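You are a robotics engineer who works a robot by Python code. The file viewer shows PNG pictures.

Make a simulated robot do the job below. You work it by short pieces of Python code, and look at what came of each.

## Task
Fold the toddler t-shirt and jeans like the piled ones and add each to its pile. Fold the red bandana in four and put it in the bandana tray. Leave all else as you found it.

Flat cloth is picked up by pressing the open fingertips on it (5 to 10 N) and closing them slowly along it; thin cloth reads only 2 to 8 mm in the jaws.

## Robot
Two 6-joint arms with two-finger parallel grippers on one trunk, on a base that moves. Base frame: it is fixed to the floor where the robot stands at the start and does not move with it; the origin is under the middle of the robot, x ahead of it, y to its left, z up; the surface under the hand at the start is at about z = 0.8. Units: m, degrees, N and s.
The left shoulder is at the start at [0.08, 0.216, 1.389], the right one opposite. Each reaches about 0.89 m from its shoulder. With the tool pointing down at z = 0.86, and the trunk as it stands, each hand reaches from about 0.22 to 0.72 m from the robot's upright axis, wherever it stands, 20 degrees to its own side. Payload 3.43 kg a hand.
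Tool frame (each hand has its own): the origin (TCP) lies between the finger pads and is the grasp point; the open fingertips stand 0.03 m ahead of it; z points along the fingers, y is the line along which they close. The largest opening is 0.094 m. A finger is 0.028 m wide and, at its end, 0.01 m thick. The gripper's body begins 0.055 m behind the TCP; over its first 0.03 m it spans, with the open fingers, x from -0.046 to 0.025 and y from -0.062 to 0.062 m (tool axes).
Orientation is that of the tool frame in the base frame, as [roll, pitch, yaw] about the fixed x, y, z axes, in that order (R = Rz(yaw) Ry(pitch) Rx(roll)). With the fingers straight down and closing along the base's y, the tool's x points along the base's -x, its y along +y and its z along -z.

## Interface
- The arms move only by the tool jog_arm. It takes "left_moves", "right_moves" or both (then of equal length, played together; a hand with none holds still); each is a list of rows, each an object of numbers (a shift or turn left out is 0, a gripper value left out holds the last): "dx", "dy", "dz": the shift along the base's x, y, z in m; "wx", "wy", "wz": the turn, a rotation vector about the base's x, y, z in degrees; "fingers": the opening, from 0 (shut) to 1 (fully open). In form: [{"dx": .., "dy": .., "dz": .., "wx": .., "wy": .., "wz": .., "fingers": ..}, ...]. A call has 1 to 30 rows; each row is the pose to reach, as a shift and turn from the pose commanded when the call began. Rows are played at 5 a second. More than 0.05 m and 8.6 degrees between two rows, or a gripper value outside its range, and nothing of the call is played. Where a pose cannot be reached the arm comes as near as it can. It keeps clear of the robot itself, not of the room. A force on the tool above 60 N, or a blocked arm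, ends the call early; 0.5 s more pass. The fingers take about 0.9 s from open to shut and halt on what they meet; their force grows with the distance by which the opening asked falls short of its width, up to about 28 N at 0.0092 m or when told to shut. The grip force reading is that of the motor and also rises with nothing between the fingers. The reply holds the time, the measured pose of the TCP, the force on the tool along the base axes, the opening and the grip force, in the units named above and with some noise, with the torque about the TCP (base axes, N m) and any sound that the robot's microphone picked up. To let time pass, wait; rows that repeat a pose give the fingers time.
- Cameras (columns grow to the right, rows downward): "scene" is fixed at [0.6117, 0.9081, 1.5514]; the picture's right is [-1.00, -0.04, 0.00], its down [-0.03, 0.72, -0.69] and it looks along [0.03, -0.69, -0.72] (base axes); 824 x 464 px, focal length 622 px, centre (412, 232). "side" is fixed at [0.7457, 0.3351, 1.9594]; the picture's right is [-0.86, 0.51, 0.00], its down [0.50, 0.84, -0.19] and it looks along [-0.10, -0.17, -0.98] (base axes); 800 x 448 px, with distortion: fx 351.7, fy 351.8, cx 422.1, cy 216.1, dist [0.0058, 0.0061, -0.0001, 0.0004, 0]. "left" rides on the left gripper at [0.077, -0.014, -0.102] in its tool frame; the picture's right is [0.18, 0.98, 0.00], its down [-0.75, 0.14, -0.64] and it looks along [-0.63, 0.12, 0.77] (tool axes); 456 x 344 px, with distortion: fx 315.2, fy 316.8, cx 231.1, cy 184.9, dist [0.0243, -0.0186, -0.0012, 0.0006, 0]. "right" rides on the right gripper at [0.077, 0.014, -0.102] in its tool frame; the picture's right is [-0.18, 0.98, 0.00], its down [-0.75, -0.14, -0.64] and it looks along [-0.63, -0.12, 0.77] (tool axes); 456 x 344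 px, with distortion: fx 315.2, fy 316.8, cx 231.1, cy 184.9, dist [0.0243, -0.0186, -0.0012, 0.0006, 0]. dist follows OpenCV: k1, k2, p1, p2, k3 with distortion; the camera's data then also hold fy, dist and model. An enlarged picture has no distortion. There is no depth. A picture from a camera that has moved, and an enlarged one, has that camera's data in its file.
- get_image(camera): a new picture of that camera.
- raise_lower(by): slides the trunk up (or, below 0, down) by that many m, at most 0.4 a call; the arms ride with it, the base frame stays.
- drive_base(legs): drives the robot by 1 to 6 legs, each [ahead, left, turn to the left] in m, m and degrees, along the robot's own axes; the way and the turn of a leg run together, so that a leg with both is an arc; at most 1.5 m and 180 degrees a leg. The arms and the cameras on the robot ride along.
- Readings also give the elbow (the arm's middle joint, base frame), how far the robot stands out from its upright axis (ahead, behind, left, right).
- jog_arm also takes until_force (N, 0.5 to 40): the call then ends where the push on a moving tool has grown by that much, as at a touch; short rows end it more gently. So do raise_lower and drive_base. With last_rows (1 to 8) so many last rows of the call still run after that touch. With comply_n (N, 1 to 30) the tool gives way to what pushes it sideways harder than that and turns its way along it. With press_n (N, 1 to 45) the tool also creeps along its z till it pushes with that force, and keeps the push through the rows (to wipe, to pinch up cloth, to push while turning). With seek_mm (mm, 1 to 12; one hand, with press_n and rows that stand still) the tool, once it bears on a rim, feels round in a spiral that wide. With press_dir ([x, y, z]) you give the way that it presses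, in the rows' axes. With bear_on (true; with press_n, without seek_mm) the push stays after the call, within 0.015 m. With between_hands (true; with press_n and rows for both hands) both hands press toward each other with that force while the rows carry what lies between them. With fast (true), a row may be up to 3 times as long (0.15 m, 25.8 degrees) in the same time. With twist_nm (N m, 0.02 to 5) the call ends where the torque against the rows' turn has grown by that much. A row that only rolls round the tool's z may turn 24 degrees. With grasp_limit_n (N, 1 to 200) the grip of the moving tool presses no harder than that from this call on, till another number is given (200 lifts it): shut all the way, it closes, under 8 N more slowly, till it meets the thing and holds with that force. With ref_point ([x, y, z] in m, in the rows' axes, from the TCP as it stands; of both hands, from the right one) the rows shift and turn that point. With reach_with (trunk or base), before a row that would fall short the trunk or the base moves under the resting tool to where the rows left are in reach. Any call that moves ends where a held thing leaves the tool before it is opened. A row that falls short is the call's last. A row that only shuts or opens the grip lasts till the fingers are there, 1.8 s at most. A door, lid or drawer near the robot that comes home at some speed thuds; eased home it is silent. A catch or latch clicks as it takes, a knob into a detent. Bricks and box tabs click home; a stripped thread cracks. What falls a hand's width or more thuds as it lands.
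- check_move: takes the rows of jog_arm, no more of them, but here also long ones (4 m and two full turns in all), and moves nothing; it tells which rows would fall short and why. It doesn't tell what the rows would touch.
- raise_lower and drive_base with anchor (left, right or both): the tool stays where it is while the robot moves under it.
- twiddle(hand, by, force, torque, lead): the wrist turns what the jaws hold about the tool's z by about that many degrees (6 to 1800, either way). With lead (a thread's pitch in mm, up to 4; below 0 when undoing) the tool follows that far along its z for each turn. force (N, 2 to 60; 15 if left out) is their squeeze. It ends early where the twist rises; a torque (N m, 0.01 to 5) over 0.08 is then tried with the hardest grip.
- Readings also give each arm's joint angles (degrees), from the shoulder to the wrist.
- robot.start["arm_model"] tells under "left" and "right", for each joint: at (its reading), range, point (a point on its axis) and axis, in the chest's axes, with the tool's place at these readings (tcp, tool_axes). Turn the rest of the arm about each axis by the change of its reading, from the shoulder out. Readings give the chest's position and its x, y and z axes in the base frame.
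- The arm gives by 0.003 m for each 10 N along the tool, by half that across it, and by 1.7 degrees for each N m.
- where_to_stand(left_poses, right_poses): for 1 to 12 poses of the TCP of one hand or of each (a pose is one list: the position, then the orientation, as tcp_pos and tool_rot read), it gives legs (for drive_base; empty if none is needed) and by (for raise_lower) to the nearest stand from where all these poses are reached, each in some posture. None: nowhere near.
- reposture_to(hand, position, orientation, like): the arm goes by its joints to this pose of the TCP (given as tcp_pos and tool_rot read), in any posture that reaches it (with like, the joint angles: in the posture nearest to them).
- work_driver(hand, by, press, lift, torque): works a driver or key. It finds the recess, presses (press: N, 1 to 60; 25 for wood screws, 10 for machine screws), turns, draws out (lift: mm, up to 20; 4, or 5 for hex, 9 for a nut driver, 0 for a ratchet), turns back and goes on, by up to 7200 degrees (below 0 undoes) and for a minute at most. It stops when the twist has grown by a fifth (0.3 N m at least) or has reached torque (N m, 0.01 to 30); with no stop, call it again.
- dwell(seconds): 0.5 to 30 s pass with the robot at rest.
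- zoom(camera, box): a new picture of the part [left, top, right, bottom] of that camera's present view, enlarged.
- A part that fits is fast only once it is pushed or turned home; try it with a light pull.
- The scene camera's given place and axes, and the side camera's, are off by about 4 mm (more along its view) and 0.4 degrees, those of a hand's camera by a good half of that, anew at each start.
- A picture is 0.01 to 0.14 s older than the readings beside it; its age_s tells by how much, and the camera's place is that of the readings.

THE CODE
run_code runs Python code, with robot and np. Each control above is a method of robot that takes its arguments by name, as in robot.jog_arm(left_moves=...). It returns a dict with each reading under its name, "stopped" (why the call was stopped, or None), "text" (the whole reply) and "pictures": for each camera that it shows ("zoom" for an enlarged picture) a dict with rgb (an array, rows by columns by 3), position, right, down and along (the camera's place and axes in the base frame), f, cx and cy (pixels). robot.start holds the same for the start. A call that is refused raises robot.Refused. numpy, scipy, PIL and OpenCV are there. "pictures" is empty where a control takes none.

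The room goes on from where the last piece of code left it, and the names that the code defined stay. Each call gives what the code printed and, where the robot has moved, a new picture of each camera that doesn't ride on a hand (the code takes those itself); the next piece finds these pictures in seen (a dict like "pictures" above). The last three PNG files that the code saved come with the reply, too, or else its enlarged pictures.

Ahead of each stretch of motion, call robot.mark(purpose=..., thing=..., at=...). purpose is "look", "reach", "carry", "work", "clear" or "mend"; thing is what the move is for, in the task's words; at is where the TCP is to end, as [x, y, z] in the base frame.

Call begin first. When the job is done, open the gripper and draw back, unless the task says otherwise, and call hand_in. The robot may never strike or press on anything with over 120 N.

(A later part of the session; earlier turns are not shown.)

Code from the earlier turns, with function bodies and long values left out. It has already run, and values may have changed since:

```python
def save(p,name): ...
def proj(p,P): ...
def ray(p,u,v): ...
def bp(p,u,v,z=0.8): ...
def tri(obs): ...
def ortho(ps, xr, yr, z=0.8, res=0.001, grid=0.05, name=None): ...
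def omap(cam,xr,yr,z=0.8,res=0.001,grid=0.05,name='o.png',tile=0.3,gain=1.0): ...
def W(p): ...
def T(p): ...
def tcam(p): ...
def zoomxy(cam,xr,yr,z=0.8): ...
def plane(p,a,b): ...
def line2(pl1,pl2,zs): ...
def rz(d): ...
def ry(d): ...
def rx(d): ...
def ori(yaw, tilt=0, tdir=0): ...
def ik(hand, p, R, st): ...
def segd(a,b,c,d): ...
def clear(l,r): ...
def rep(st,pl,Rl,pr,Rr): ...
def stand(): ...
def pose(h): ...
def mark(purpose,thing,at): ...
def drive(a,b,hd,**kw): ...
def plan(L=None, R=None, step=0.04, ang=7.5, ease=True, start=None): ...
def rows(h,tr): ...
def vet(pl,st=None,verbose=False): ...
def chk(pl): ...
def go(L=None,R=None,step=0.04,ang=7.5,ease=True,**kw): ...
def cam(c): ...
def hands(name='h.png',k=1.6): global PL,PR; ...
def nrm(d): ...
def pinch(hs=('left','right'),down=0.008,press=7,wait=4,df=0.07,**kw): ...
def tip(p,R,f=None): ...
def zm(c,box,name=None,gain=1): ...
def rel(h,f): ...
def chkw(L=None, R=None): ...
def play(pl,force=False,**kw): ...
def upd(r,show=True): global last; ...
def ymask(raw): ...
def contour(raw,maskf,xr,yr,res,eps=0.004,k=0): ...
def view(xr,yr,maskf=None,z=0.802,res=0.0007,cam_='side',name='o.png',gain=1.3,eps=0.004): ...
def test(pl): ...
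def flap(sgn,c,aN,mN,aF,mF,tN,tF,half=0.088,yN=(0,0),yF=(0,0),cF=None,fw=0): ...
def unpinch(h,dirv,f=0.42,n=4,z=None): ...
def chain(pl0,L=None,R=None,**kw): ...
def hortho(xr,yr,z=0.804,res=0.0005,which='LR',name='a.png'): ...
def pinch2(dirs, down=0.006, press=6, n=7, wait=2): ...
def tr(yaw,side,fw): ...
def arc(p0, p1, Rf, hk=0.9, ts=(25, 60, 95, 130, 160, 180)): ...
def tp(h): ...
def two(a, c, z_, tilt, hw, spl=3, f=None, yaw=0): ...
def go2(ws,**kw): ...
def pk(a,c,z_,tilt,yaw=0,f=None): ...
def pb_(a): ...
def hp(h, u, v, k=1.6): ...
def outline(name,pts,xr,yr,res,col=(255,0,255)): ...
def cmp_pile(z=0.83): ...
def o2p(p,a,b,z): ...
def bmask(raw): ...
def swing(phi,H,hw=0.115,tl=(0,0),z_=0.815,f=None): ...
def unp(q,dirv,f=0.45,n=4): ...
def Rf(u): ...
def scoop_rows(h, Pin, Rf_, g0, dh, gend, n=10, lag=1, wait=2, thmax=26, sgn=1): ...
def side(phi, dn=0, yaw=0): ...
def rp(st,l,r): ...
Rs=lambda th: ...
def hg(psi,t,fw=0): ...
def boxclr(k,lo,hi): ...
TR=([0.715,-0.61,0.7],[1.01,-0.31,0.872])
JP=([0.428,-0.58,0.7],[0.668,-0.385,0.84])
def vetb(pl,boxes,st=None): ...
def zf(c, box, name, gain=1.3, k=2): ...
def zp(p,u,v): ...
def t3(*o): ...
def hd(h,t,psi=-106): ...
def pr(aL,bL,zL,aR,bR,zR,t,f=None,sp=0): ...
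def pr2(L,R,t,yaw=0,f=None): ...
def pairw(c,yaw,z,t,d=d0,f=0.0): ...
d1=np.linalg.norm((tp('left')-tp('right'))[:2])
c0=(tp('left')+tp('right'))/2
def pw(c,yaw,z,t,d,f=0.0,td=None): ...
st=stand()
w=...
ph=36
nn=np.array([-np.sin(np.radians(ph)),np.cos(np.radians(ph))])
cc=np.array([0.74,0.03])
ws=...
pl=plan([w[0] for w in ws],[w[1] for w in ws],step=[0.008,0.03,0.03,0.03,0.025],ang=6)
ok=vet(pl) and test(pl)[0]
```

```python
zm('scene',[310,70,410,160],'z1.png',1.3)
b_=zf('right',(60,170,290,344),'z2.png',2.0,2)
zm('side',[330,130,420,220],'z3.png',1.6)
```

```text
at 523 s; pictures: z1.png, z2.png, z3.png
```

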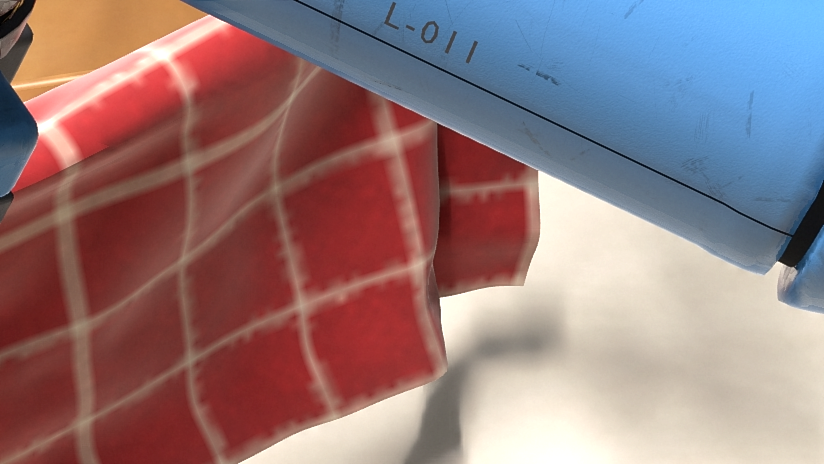

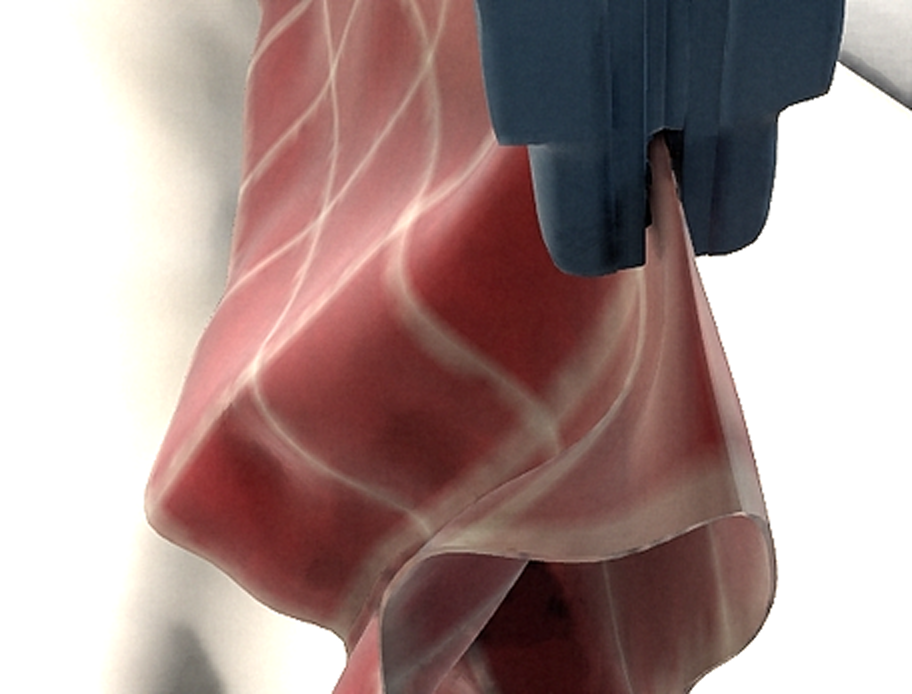

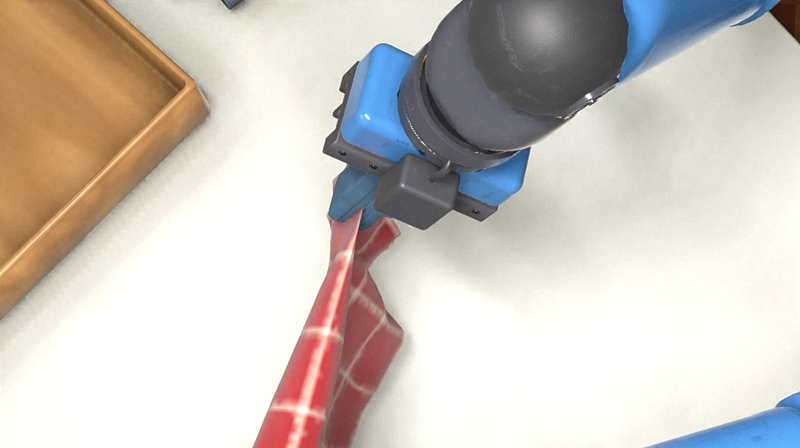

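```python
ws=[pw(cc-0.113*nn,ph,0.97,32,d1,td=-39),pw(cc-0.07*nn,ph,0.947,33,d1,td=-42),pw(cc-0.02*nn,ph,0.925,34,d1,td=-46),pw(cc+0.04*nn,ph,0.875,36,d1,td=-51),pw(cc+0.09*nn,ph,0.818,38,d1)]
pl=plan([w[0] for w in ws],[w[1] for w in ws],step=[0.02,0.027,0.028,0.028,0.024],ang=6);ok=vet(pl) and test(pl)[0];print(ok)
if ok:
    mark('work','red bandana',ws[-1][1][0])
    r=play(pl)
    hands('h.png')
    zm('scene',[240,100,520,300],'z1.png')
    raw=view((0.5,0.98),(-0.2,0.28),None,0.805,0.0006,'side','o.png',1.3)
```

```text
rows 13 Dmax [0.607 0.499] margin [24.  4.] at [12  6] clr 0.054 at 12 elbow z 0.98
True
rows 13 Dmax [0.607 0.499] margin [24.  4.] at [12  6] clr 0.054 at 12 elbow z 0.98
t 526.5 stop: None | stand [ 0.189  0.064 -0.2    1.34 ]
   l [0.7861 0.1981 0.8418] F [0.3 0.  0.7] gap 0.0028 gf 3.9
   r [0.565  0.037  0.8421] F [ 3.2 -2.2  1.6] gap 0.0021 gf 10.8
   ['stops so far: 1']
at 527 s; pictures: scene, side, h.png, z1.png, o.png
```

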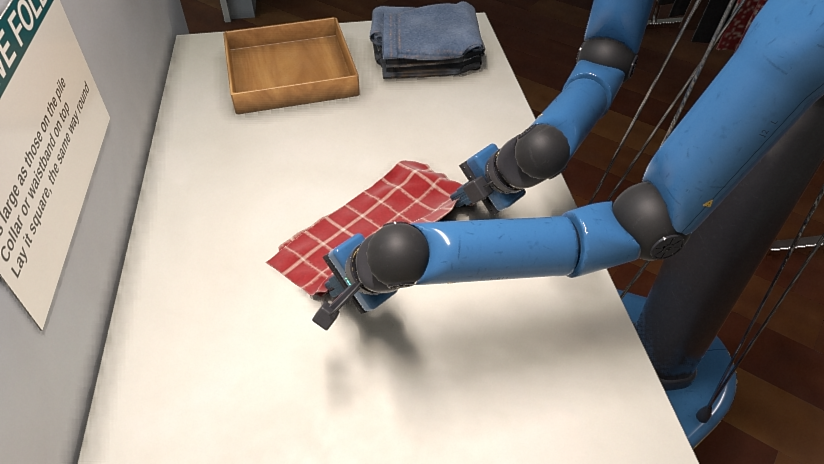

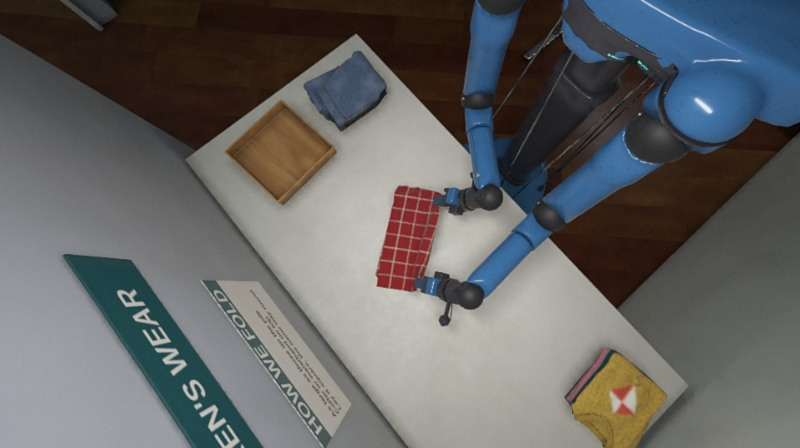

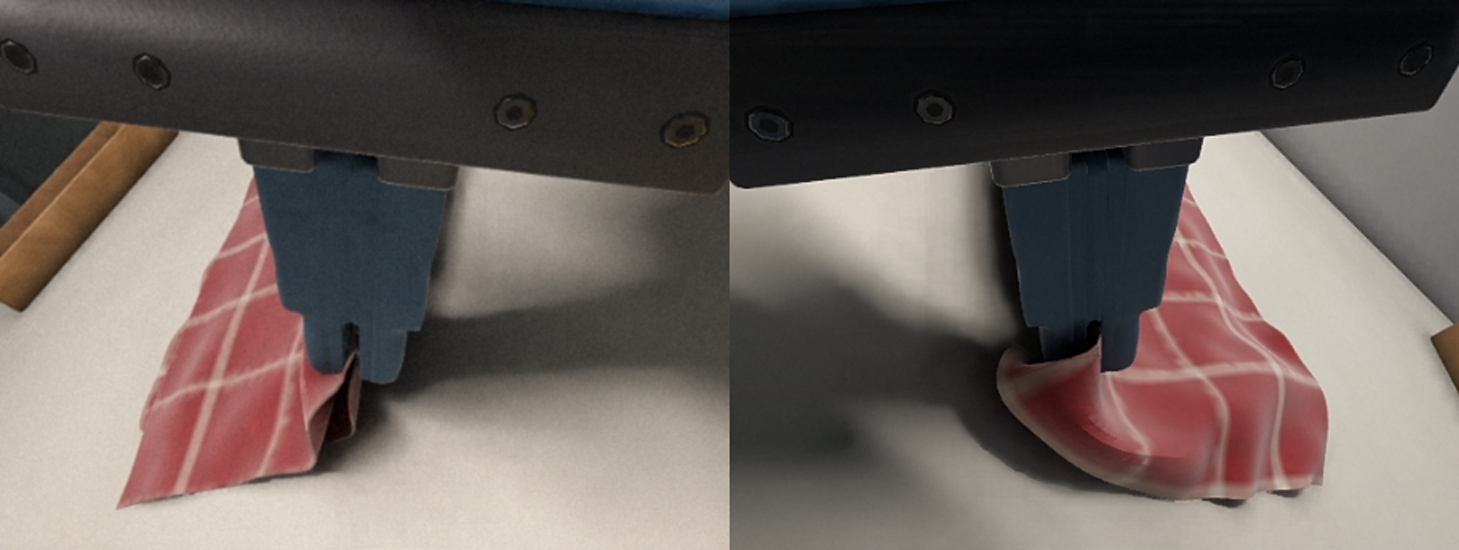

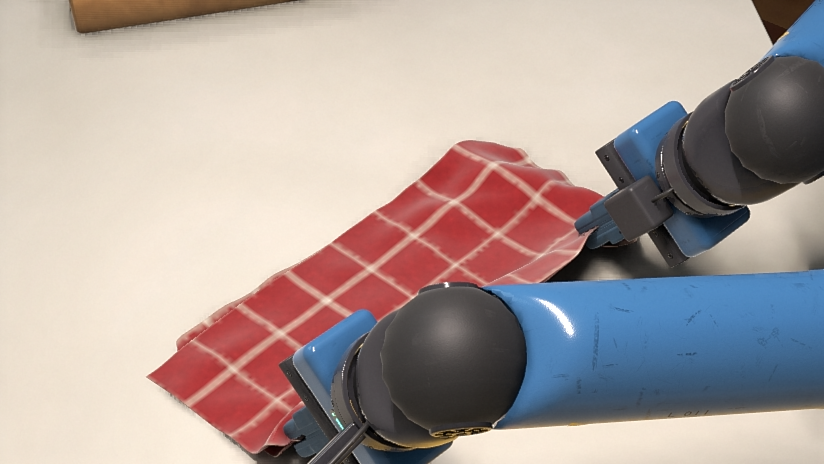

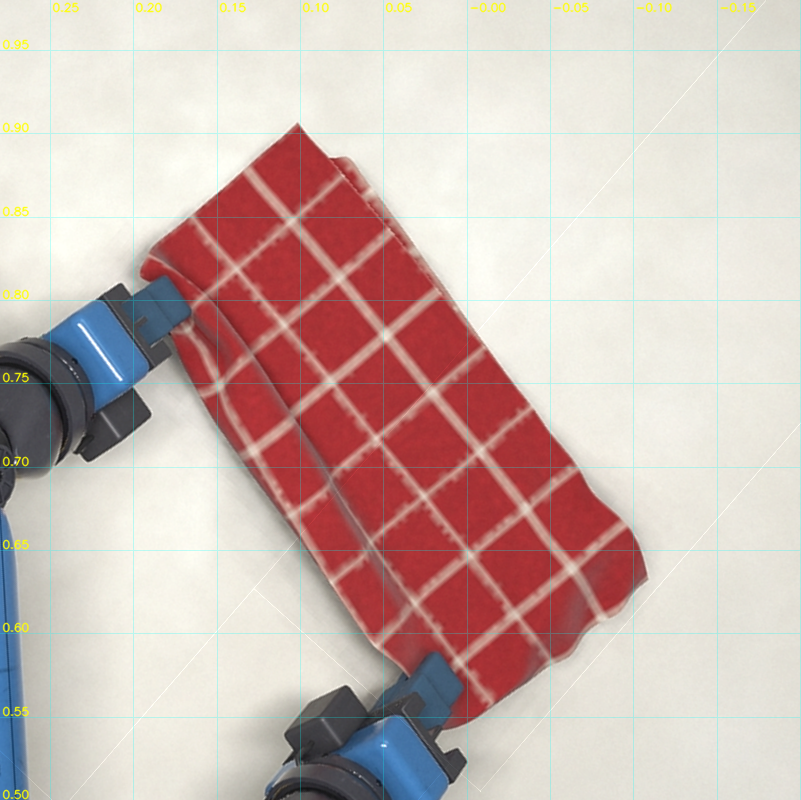

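```python
a_=zf('left',(40,190,240,340),'z1.png',1.3,2)
b_=zf('right',(160,170,390,344),'z2.png',1.3,2)
zm('scene',[255,225,345,305],'z3.png',1.1)
```

```text
at 527 s; pictures: z1.png, z2.png, z3.png
```

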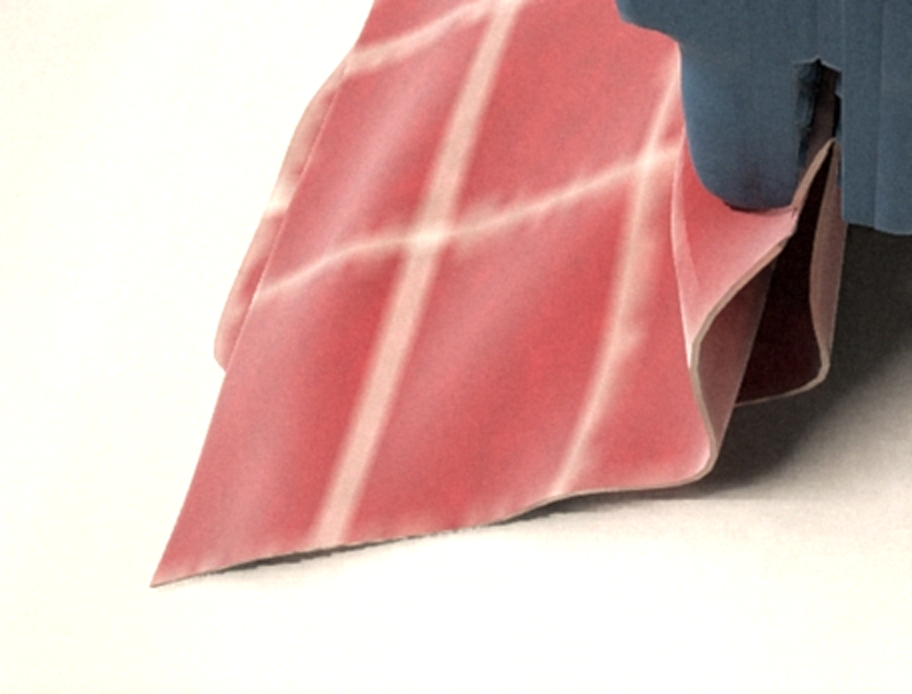

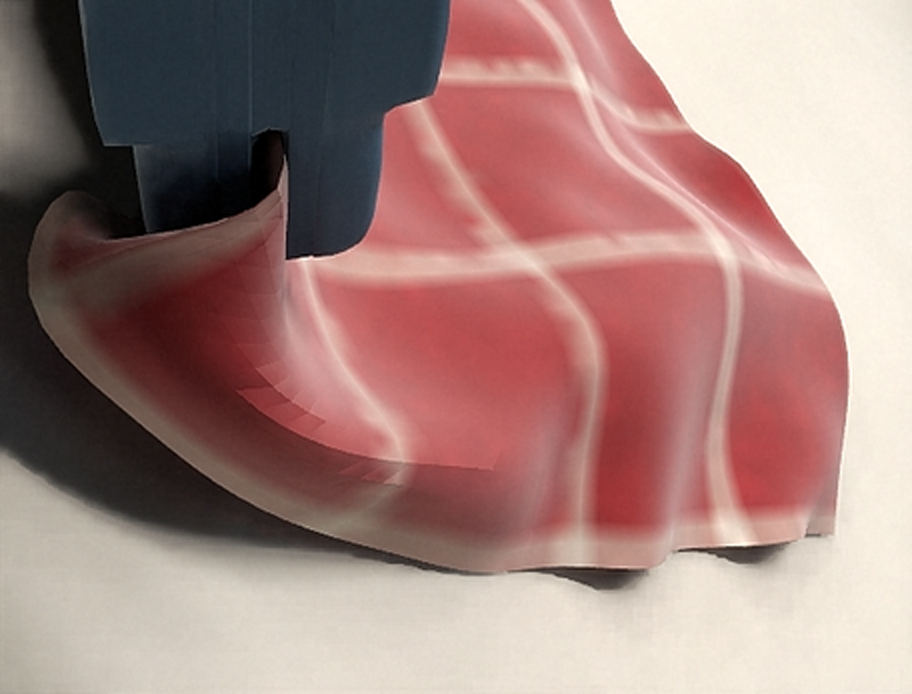

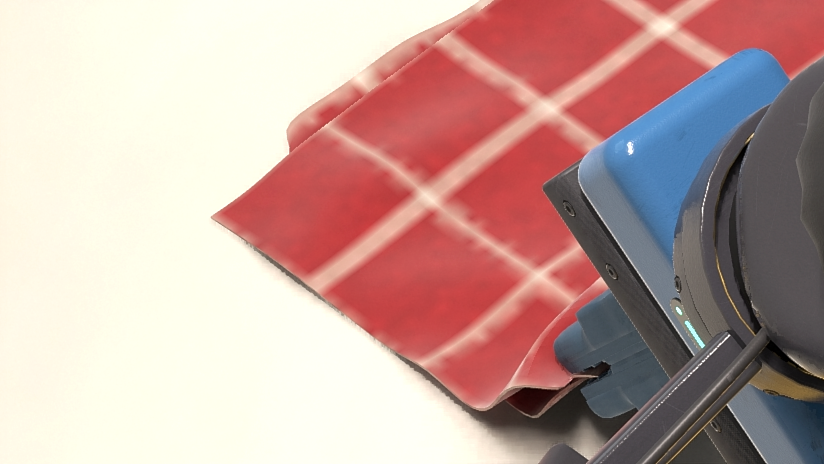

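```python
pl={'left':[],'right':[]}
for s_,z_,t_,f_ in [(0.092,0.818,38,0.12),(0.094,0.820,38,0.25),(0.097,0.824,38,0.33),(0.102,0.832,37,0.38),(0.11,0.85,34,0.42),(0.105,0.875,28,0.48)]:
    l,r_=pw(cc+s_*nn,ph,z_,t_,d1,f=f_);pl['left'].append(l);pl['right'].append(r_)
ok=vet(pl) and test(pl)[0];print(ok)
if ok:
    mark('clear','red bandana',pl['right'][-1][0])
    r=play(pl)
    hands('h.png')
    zm('scene',[240,100,520,320],'z1.png')
    raw=view((0.5,0.98),(-0.2,0.28),None,0.805,0.0006,'side','o.png',1.3)
```

```text
rows 6 Dmax [0.557 0.499] margin [22. -3.] at [5 5] clr 0.051 at 3 elbow z 0.98
False
at 527 s; pictures: none, as the robot has not moved
```

```python
pl={'left':[],'right':[]}
for s_,z_,t_,f_,td_ in [(0.092,0.818,38,0.12,-54),(0.094,0.820,38,0.25,-54),(0.097,0.824,38,0.33,-54),(0.102,0.832,37,0.38,-53),(0.108,0.85,34,0.42,-47),(0.10,0.872,29,0.48,-38)]:
    l,r_=pw(cc+s_*nn,ph,z_,t_,d1,f=f_,td=td_);pl['left'].append(l);pl['right'].append(r_)
ok=vet(pl) and test(pl)[0];print(ok)
if ok:
    mark('clear','red bandana',pl['right'][-1][0])
    r=play(pl)
    hands('h.png')
    zm('scene',[240,100,520,320],'z1.png')
    raw=view((0.5,0.98),(-0.2,0.28),None,0.805,0.0006,'side','o.png',1.3)
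```

```text
rows 6 Dmax [0.557 0.499] margin [23.  4.] at [0 4] clr 0.051 at 2 elbow z 0.98
True
rows 6 Dmax [0.557 0.499] margin [23.  4.] at [0 4] clr 0.051 at 2 elbow z 0.98
t 528.3 stop: None | stand [ 0.189  0.064 -0.2    1.34 ]
   l [0.7802 0.2009 0.8978] F [0.4 0.1 0.2] gap 0.0455 gf 0.0
   r [0.5592 0.0402 0.899 ] F [ 2.6 -1.8 -1.3] gap 0.0447 gf 0.1
   ['stops so far: 1']
at 528 s; pictures: scene, side, h.png, z1.png, o.png
```

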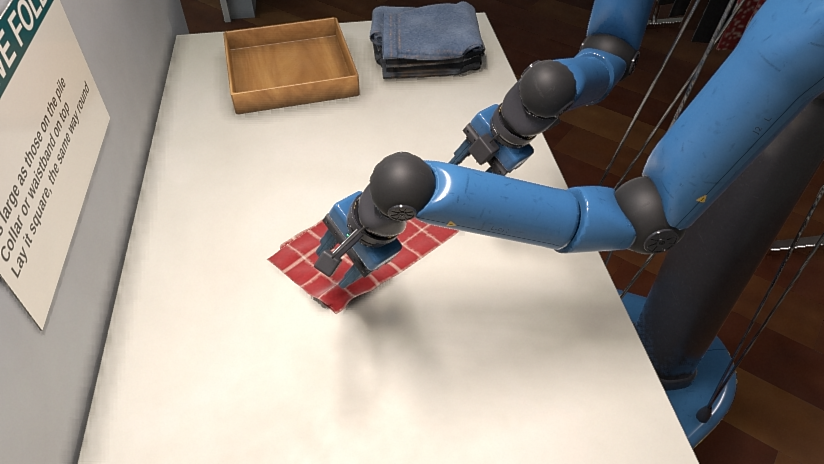

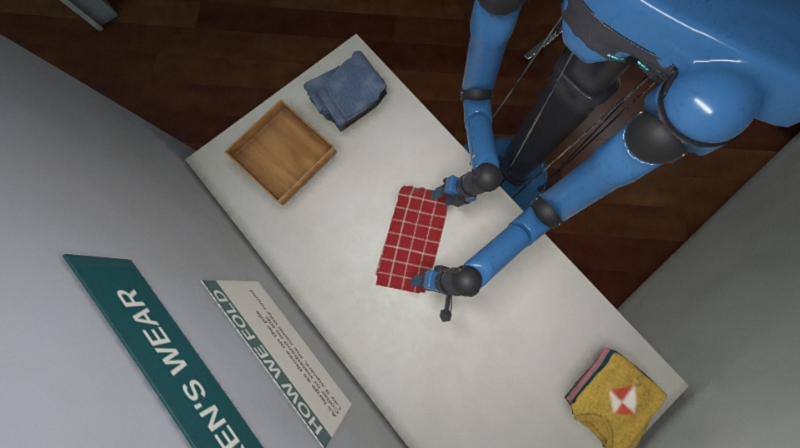

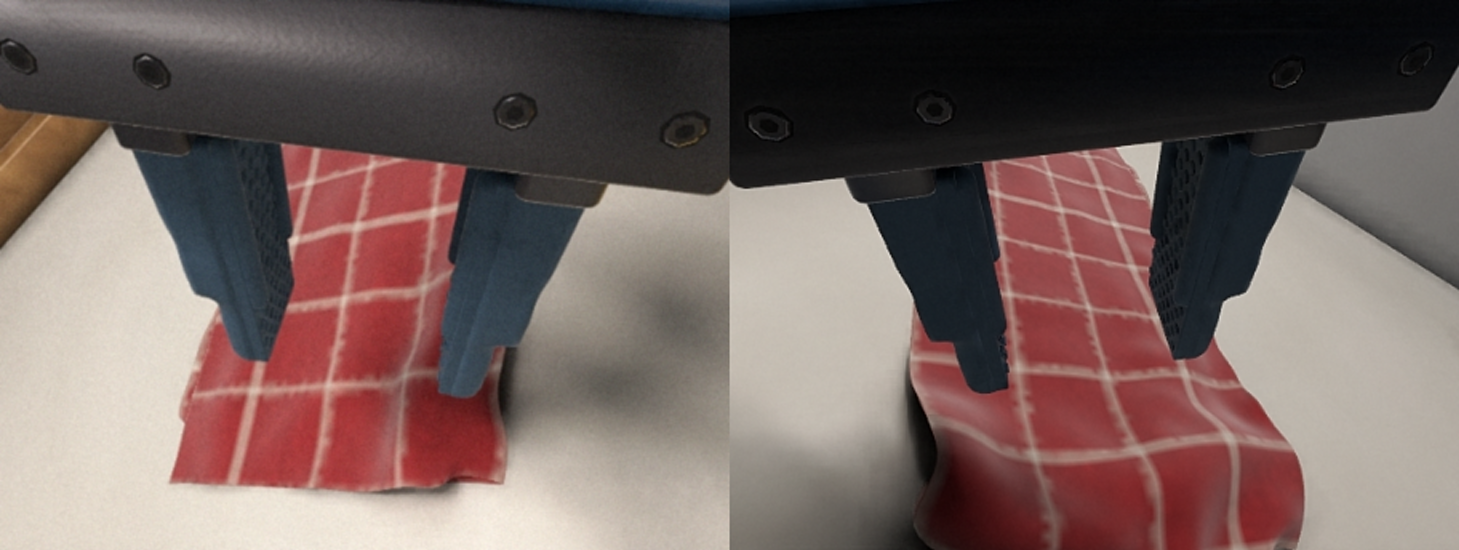

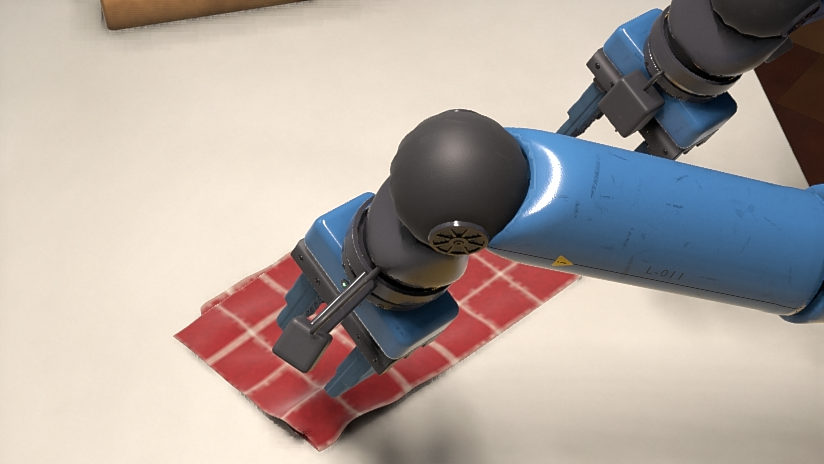

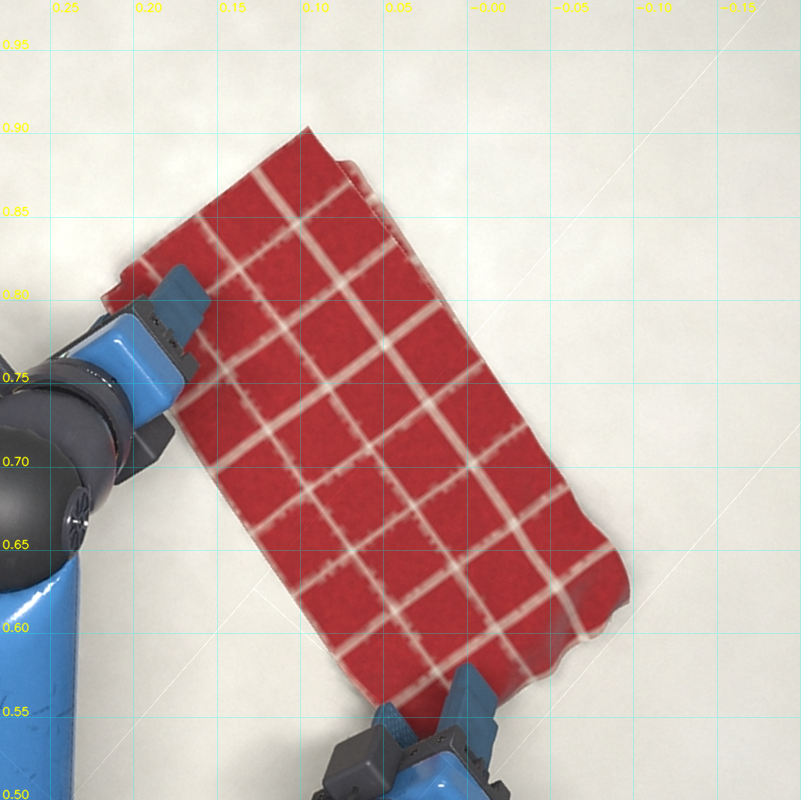

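```python
c2=np.array([0.7115,0.0605]);d2=0.137
ws=[pw((0.70,0.085),62,0.875,20,0.245,f=0.55,td=-15),pw((0.708,0.068),96,0.862,10,0.19,f=0.62,td=0),pw(c2,126,0.838,0,d2,f=0.66)]
pl=plan([w[0] for w in ws],[w[1] for w in ws],step=0.035,ang=7.5);print(vet(pl));ok,tx=test(pl);print(ok,tx[:600])
```

```text
rows 14 Dmax [0.51  0.575] margin [5. 6.] at [13  0] clr 0.035 at 13 elbow z 0.98
True
True every row is in reach
at 528 s; pictures: scene, side
```

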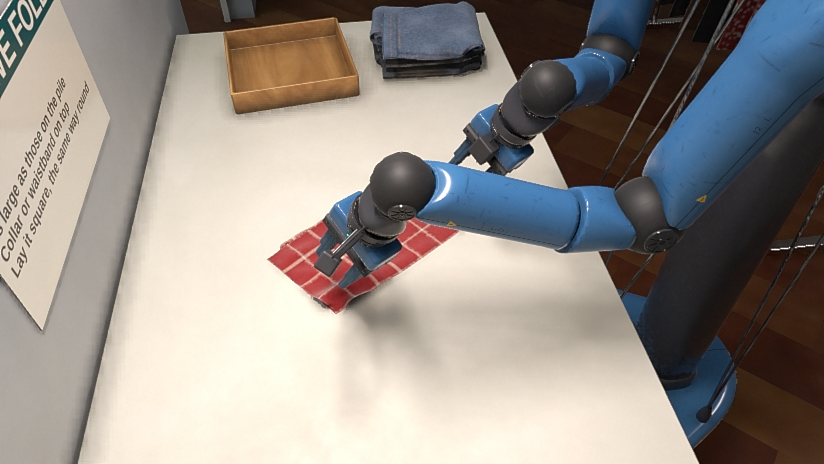

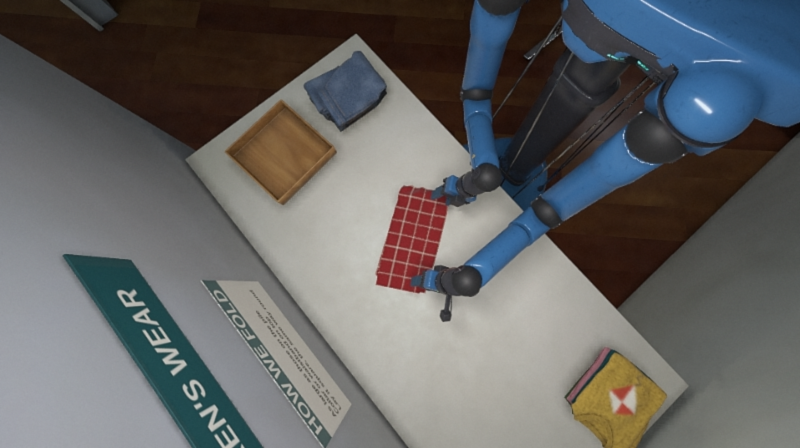

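```python
raw=view((0.66,1.08),(-0.66,-0.25),None,0.87,0.0005,'side','o.png',1.4)
raw=view((0.66,1.08),(-0.66,-0.25),None,0.87,0.0005,'scene','o2.png',1.0)
tc=np.array([0.868,-0.455]);ta=np.array([np.cos(np.radians(8)),np.sin(np.radians(8))])
for stn in [(0.2,-0.25,-15,1.34),(0.2,-0.27,-15,1.34),(0.2,-0.27,-8,1.34),(0.2,-0.27,-22,1.34)]:
    print(stn)
    for s_,z_,t_ in [(0.15,1.0,42),(0.08,0.96,34),(0.0,0.89,22),(-0.062,0.825,12)]:
        w=pw(tc+s_*ta,98,z_,t_,d2);rep(stn,w[0][0],w[0][1],w[1][0],w[1][1])
```

```text
(0.2, -0.25, -15, 1.34)
L [-17.  49.  57. -27. -73. -49.] D0.634 R [ -11.   60.   35.   10.  -53. -105.] D0.671 clr 0.038 
L [-20.  41.  67. -23. -83. -49.] D0.608 R [ -10.   47.   56.    8.  -70. -103.] D0.635 clr 0.038 
L [-23.  35.  70. -16. -89. -46.] D0.600 R [  -9.   38.   64.    5.  -81. -104.] D0.617 clr 0.037 
L [-24.  31.  67.  -9. -90. -43.] D0.608 R [  -9.   33.   63.    3.  -85. -104.] D0.619 clr 0.037 
(0.2, -0.27, -15, 1.34)
L [-16.  46.  61. -26. -74. -52.] D0.624 R [ -13.   59.   36.    8.  -53. -103.] D0.670 clr 0.039 
L [-18.  39.  71. -22. -84. -51.] D0.597 R [ -12.   47.   57.    6.  -70. -101.] D0.634 clr 0.039 
L [-21.  32.  74. -15. -90. -48.] D0.589 R [ -11.   38.   64.    4.  -81. -102.] D0.616 clr 0.038 
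L [-23.  29.  71.  -9. -91. -45.] D0.597 R [ -11.   33.   63.    3.  -85. -102.] D0.618 clr 0.038 
(0.2, -0.27, -8, 1.34)
L [-23.  53.  48. -27. -68. -49.] D0.651 R [  -5.   51.   52.    8.  -62. -102.] D0.644 clr 0.039 
L [-25.  44.  61. -22. -79. -50.] D0.624 R [  -4.   41.   67.    7.  -75. -101.] D0.608 clr 0.038 
L [-28.  38.  65. -15. -86. -47.] D0.615 R [  -4.   33.   73.    5.  -85. -102.] D0.590 clr 0.038 
L [-29.  34.  62.  -9. -87. -45.] D0.622 R [  -3.   28.   72.    3.  -88. -103.] D0.594 clr 0.038 
(0.2, -0.27, -22, 1.34)
L [ -8.  41.  71. -25. -78. -54.] D0.597 R [ -20.   70.   12.   10.  -42. -105.] D0.697 clr 0.039 BAD
L [-11.  34.  79. -22. -87. -53.] D0.571 R [ -19.   54.   43.    7.  -63. -102.] D0.661 clr 0.039 
L [-14.  28.  82. -15. -93. -49.] D0.563 R [ -19.   44.   53.    4.  -76. -102.] D0.642 clr 0.038 
L [-16.  24.  79.  -9. -94. -46.] D0.573 R [ -18.   39.   53.    2.  -80. -102.] D0.643 clr 0.038
at 528 s; pictures: o.png, o2.png
```

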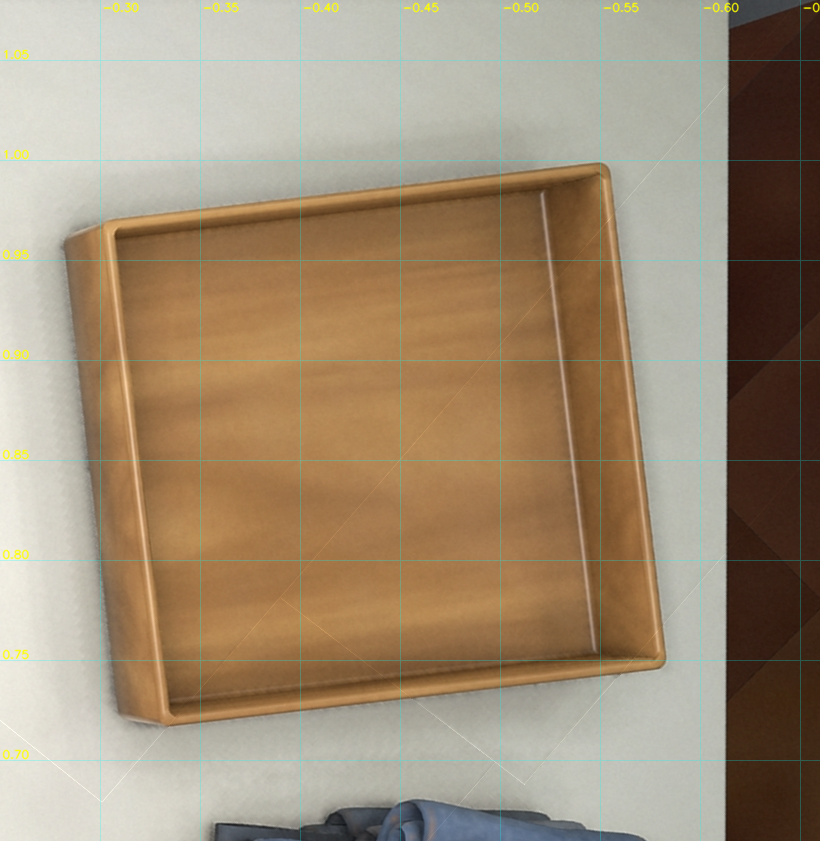

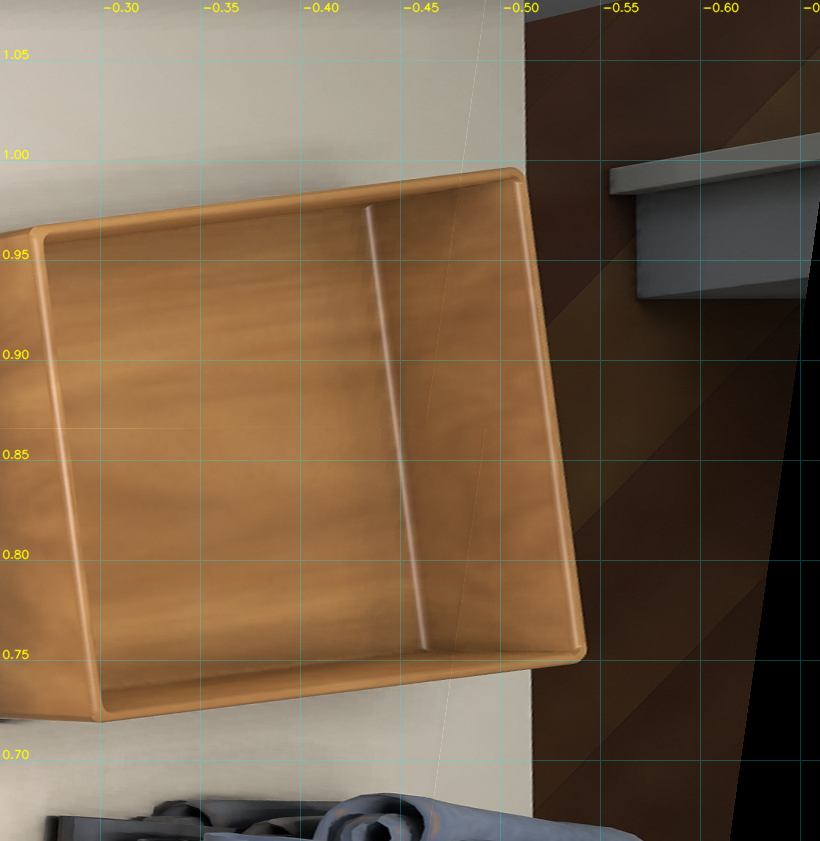

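```python
mark('reach','red bandana',[ws[-1][1][0][0],ws[-1][1][0][1],0.832])
r=play(pl)
hands('h.png')
hortho([(0.56,0.82),(0.62,0.88)],[(0.02,0.24),(-0.12,0.10)],0.805,0.0004)
zm('scene',[240,100,520,320],'z1.png')
```

```text
rows 14 Dmax [0.51  0.575] margin [5. 6.] at [13  0] clr 0.035 at 13 elbow z 0.98
t 531.8 stop: None | stand [ 0.189  0.064 -0.2    1.34 ]
   l [0.6716 0.1153 0.8683] F [-0.6  0.6  1. ] gap 0.0624 gf 0.1
   r [0.7518 0.0044 0.8673] F [ 0.5 -1.  -0.1] gap 0.0626 gf 0.1
   ['stops so far: 1']
at 532 s; pictures: scene, side, h.png, a.png, z1.png
```

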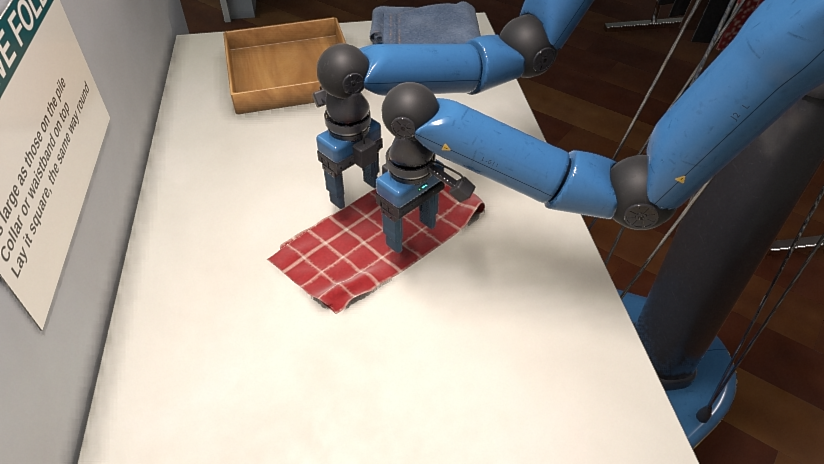

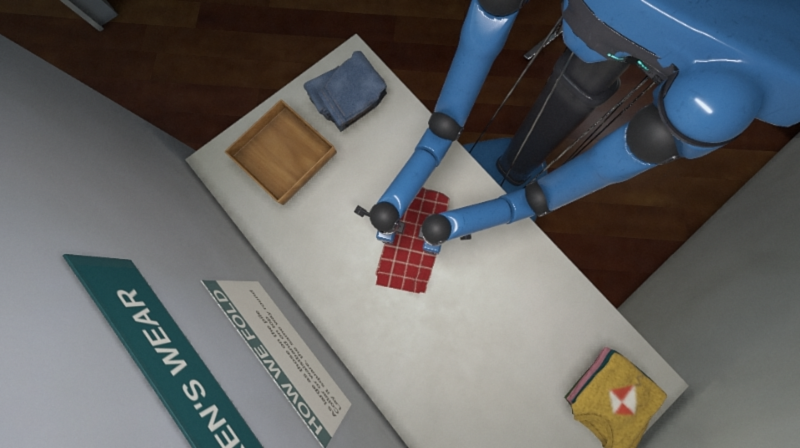

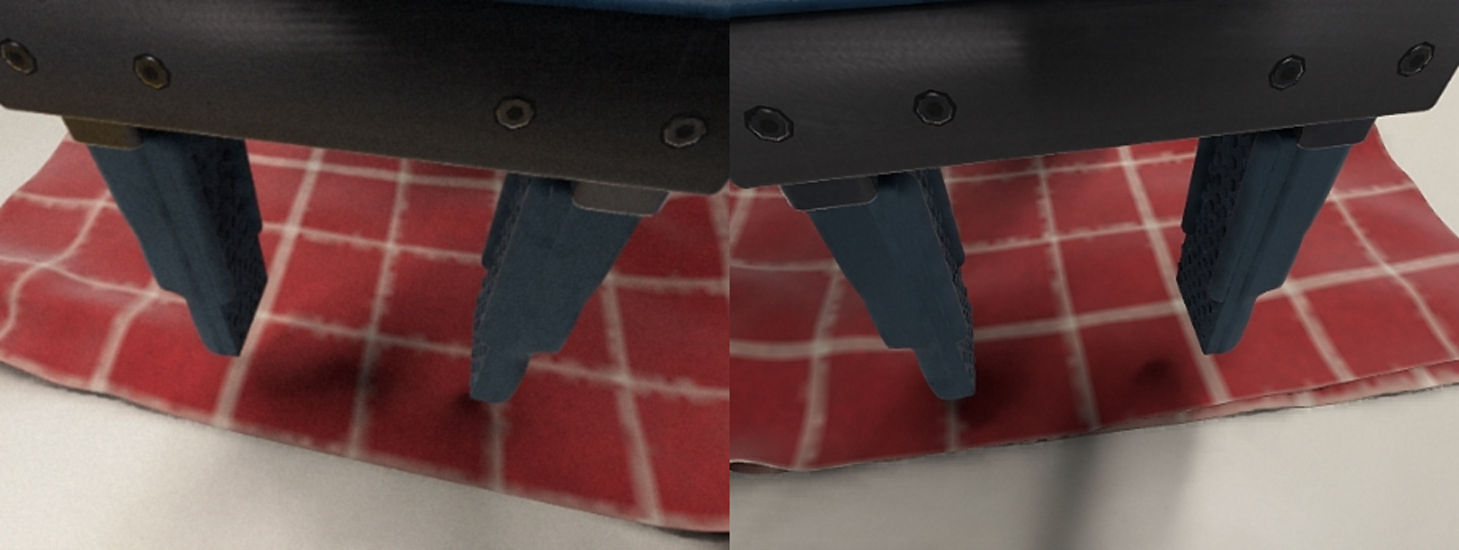

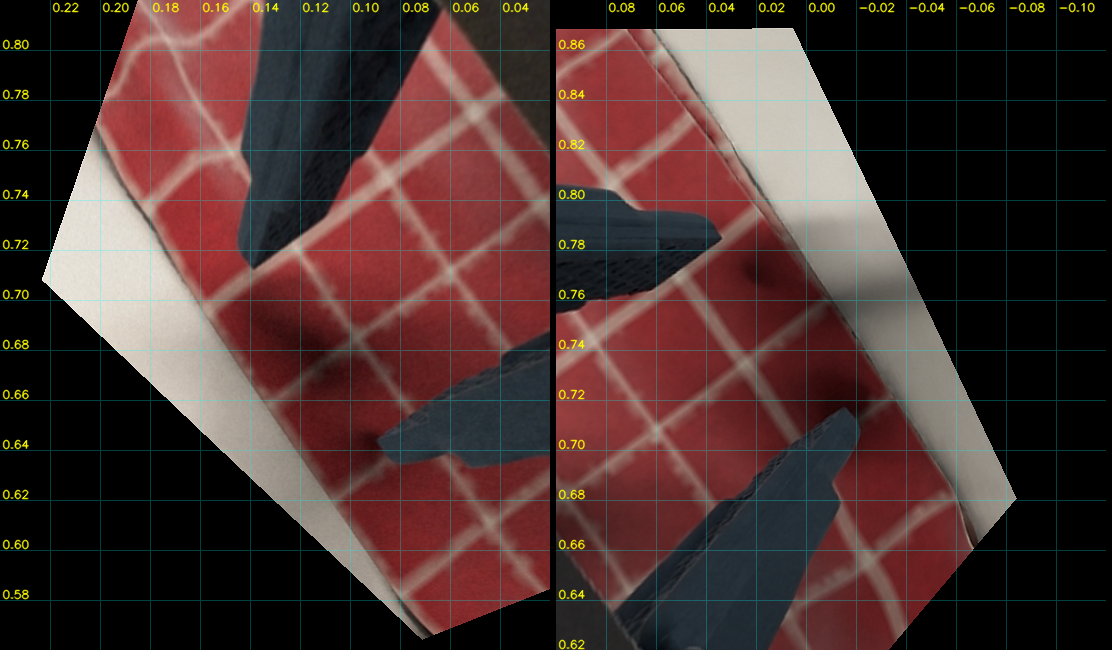

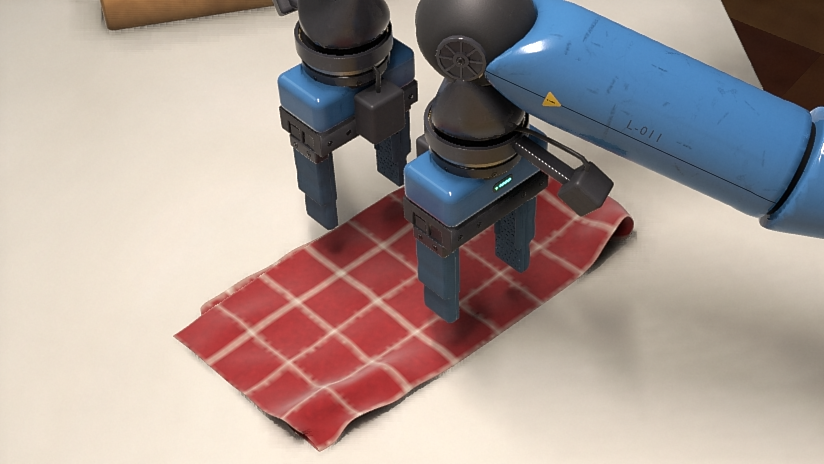

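```python
mark('reach','red bandana',[0.747,0.0045,0.833])
r=go([tip([0.6688,0.1158,0.808],ori(-55),0.66)],[tip([0.7472,0.0045,0.808],ori(125),0.66)],step=0.018)
r=pinch2({'left':None,'right':None},down=0.006,press=9,n=10)
for h in ('left','right'): print(h,tp(h))
PL=cam('left');PR=cam('right')
a_=zf('left',(100,130,370,334),'z1.png',1.6,2)
b_=zf('right',(90,130,360,334),'z2.png',1.6,2)
```

```text
rows 3 Dmax [0.524 0.586] margin [ 6. 12.] at [0 0] clr 0.034 at 2 elbow z 0.99
t 532.9 stop: None | stand [ 0.189  0.064 -0.2    1.34 ]
   l [0.6684 0.1157 0.8374] F [-0.6 -0.4  0.3] gap 0.0624 gf 0.0
   r [0.7468 0.0053 0.8377] F [0.4 0.2 1.2] gap 0.0626 gf 0.1
   ['stops so far: 1']
t 543.6 stop: None | stand [ 0.187  0.064 -0.2    1.34 ]
   l [0.6684 0.1154 0.8322] F [-0.3 -2.   8.2] gap 0.0113 gf 27.7
   r [0.7472 0.0053 0.8317] F [1.7 0.6 9.8] gap 0.007 gf 21.1
   ['stops so far: 1']
left [0.66866236 0.11536513 0.80220114]
right [0.74741777 0.00532101 0.80170091]
at 544 s; pictures: scene, side, z1.png, z2.png
```

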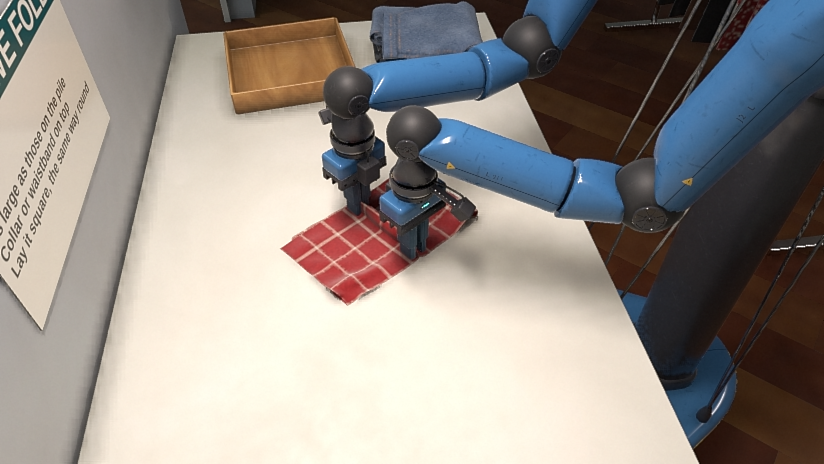

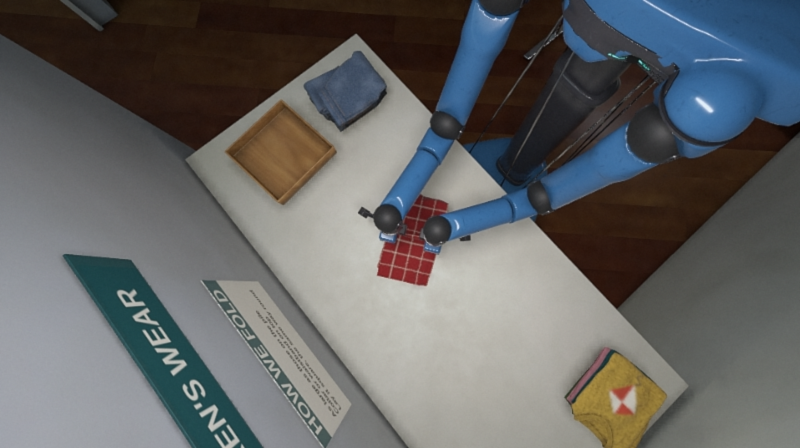

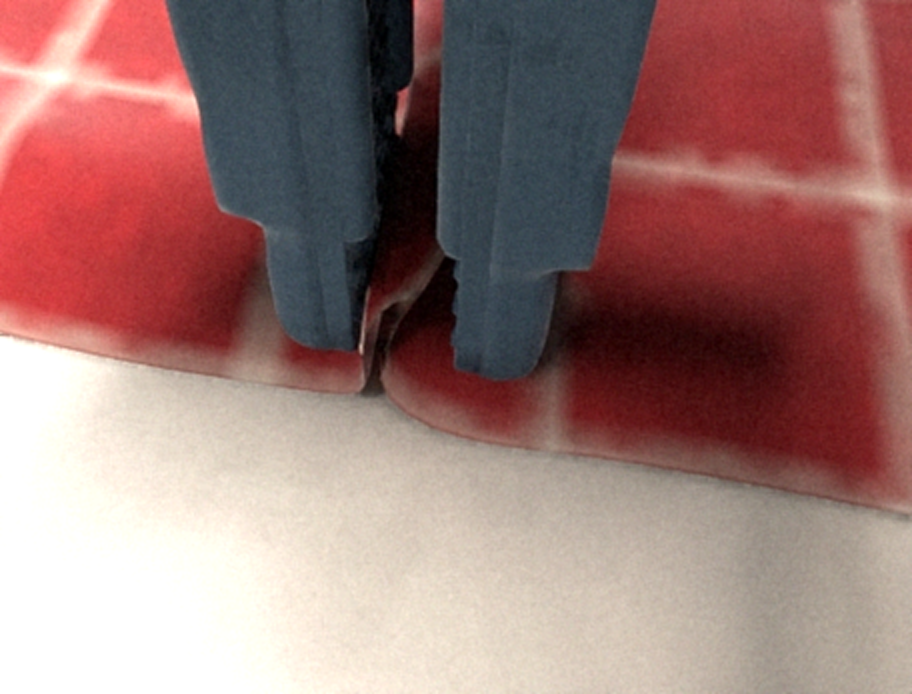

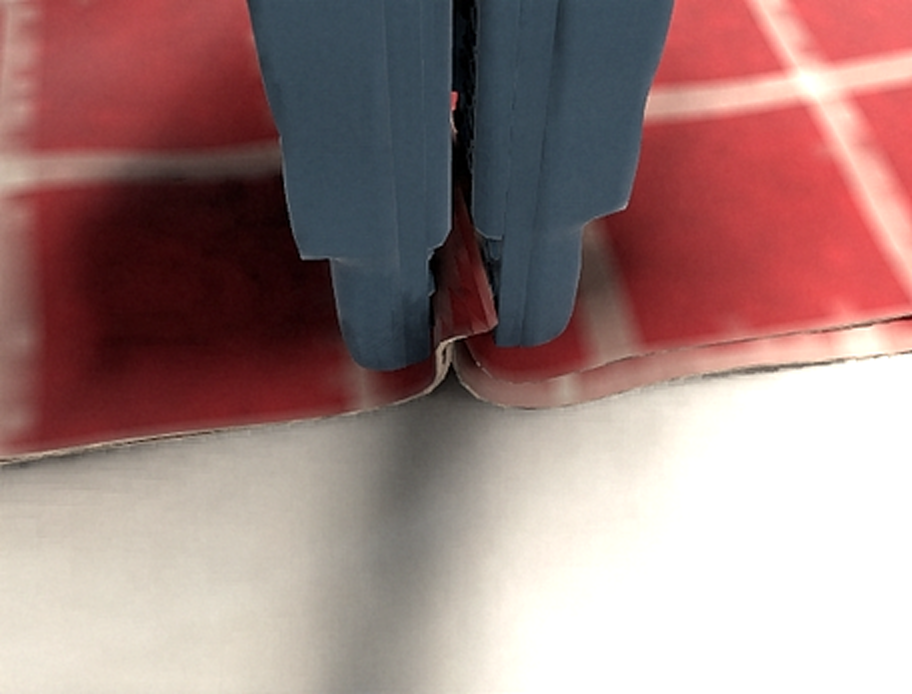

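```python
d2=np.linalg.norm((tp('left')-tp('right'))[:2]);c2=(tp('left')+tp('right'))/2;print(d2,c2)
ws=[pw(c2,125.5,0.815,0,d2),pw(c2+[0.003,0,0],125.5,0.88,9,d2,td=25),pw(c2+[0.02,0.003,0],123,0.96,21,d2,td=22),pw((0.82,0.06),115,1.025,33,d2,td=22),pw((0.985,0.045),108,1.03,40,d2,td=18)]
pl=plan([w[0] for w in ws],[w[1] for w in ws],step=[0.008,0.03,0.03,0.035,0.035],ang=6);ok=vet(pl) and test(pl)[0];print(ok)
if ok:
    mark('work','red bandana',ws[-1][1][0])
    r=play(pl)
    hands('h.png')
    zm('scene',[120,60,340,280],'z1.png',1.1)
```

```text
0.1353222909238608 [0.70804007 0.06034307 0.80195103]
rows 16 Dmax [0.608 0.617] margin [-1.  8.] at [6 6] clr 0.033 at 2 elbow z 0.99
False
at 544 s; pictures: none, as the robot has not moved
```

```python
ws=[pw(c2,125.5,0.815,0,d2),pw(c2+[0.005,0.003,0],125.5,0.88,13,d2,td=24),pw(c2+[0.03,0.008,0],122,0.96,27,d2,td=20),pw((0.83,0.06),115,1.025,35,d2,td=20),pw((0.985,0.045),108,1.03,40,d2,td=18)]
pl=plan([w[0] for w in ws],[w[1] for w in ws],step=[0.008,0.03,0.03,0.035,0.035],ang=6);ok=vet(pl) and test(pl)[0];print(ok)
if ok:
    mark('work','red bandana',ws[-1][1][0])
    r=play(pl)
    hands('h.png')
    zm('scene',[120,60,340,280],'z1.png',1.1)
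```

```text
rows 16 Dmax [0.608 0.617] margin [ 4. 13.] at [5 4] clr 0.033 at 2 elbow z 0.99
True
rows 16 Dmax [0.608 0.617] margin [ 4. 13.] at [5 4] clr 0.033 at 2 elbow z 0.99
t 547.3 stop: None | stand [ 0.189  0.064 -0.2    1.34 ]
   l [0.9463 0.1042 1.0478] F [-1.3 -1.5 -0.5] gap 0.0104 gf 25.4
   r [ 0.9879 -0.0258  1.0486] F [ 1.   0.6 -1. ] gap 0.0035 gf 11.8
   ['stops so far: 1']
at 548 s; pictures: scene, side, h.png, z1.png
```

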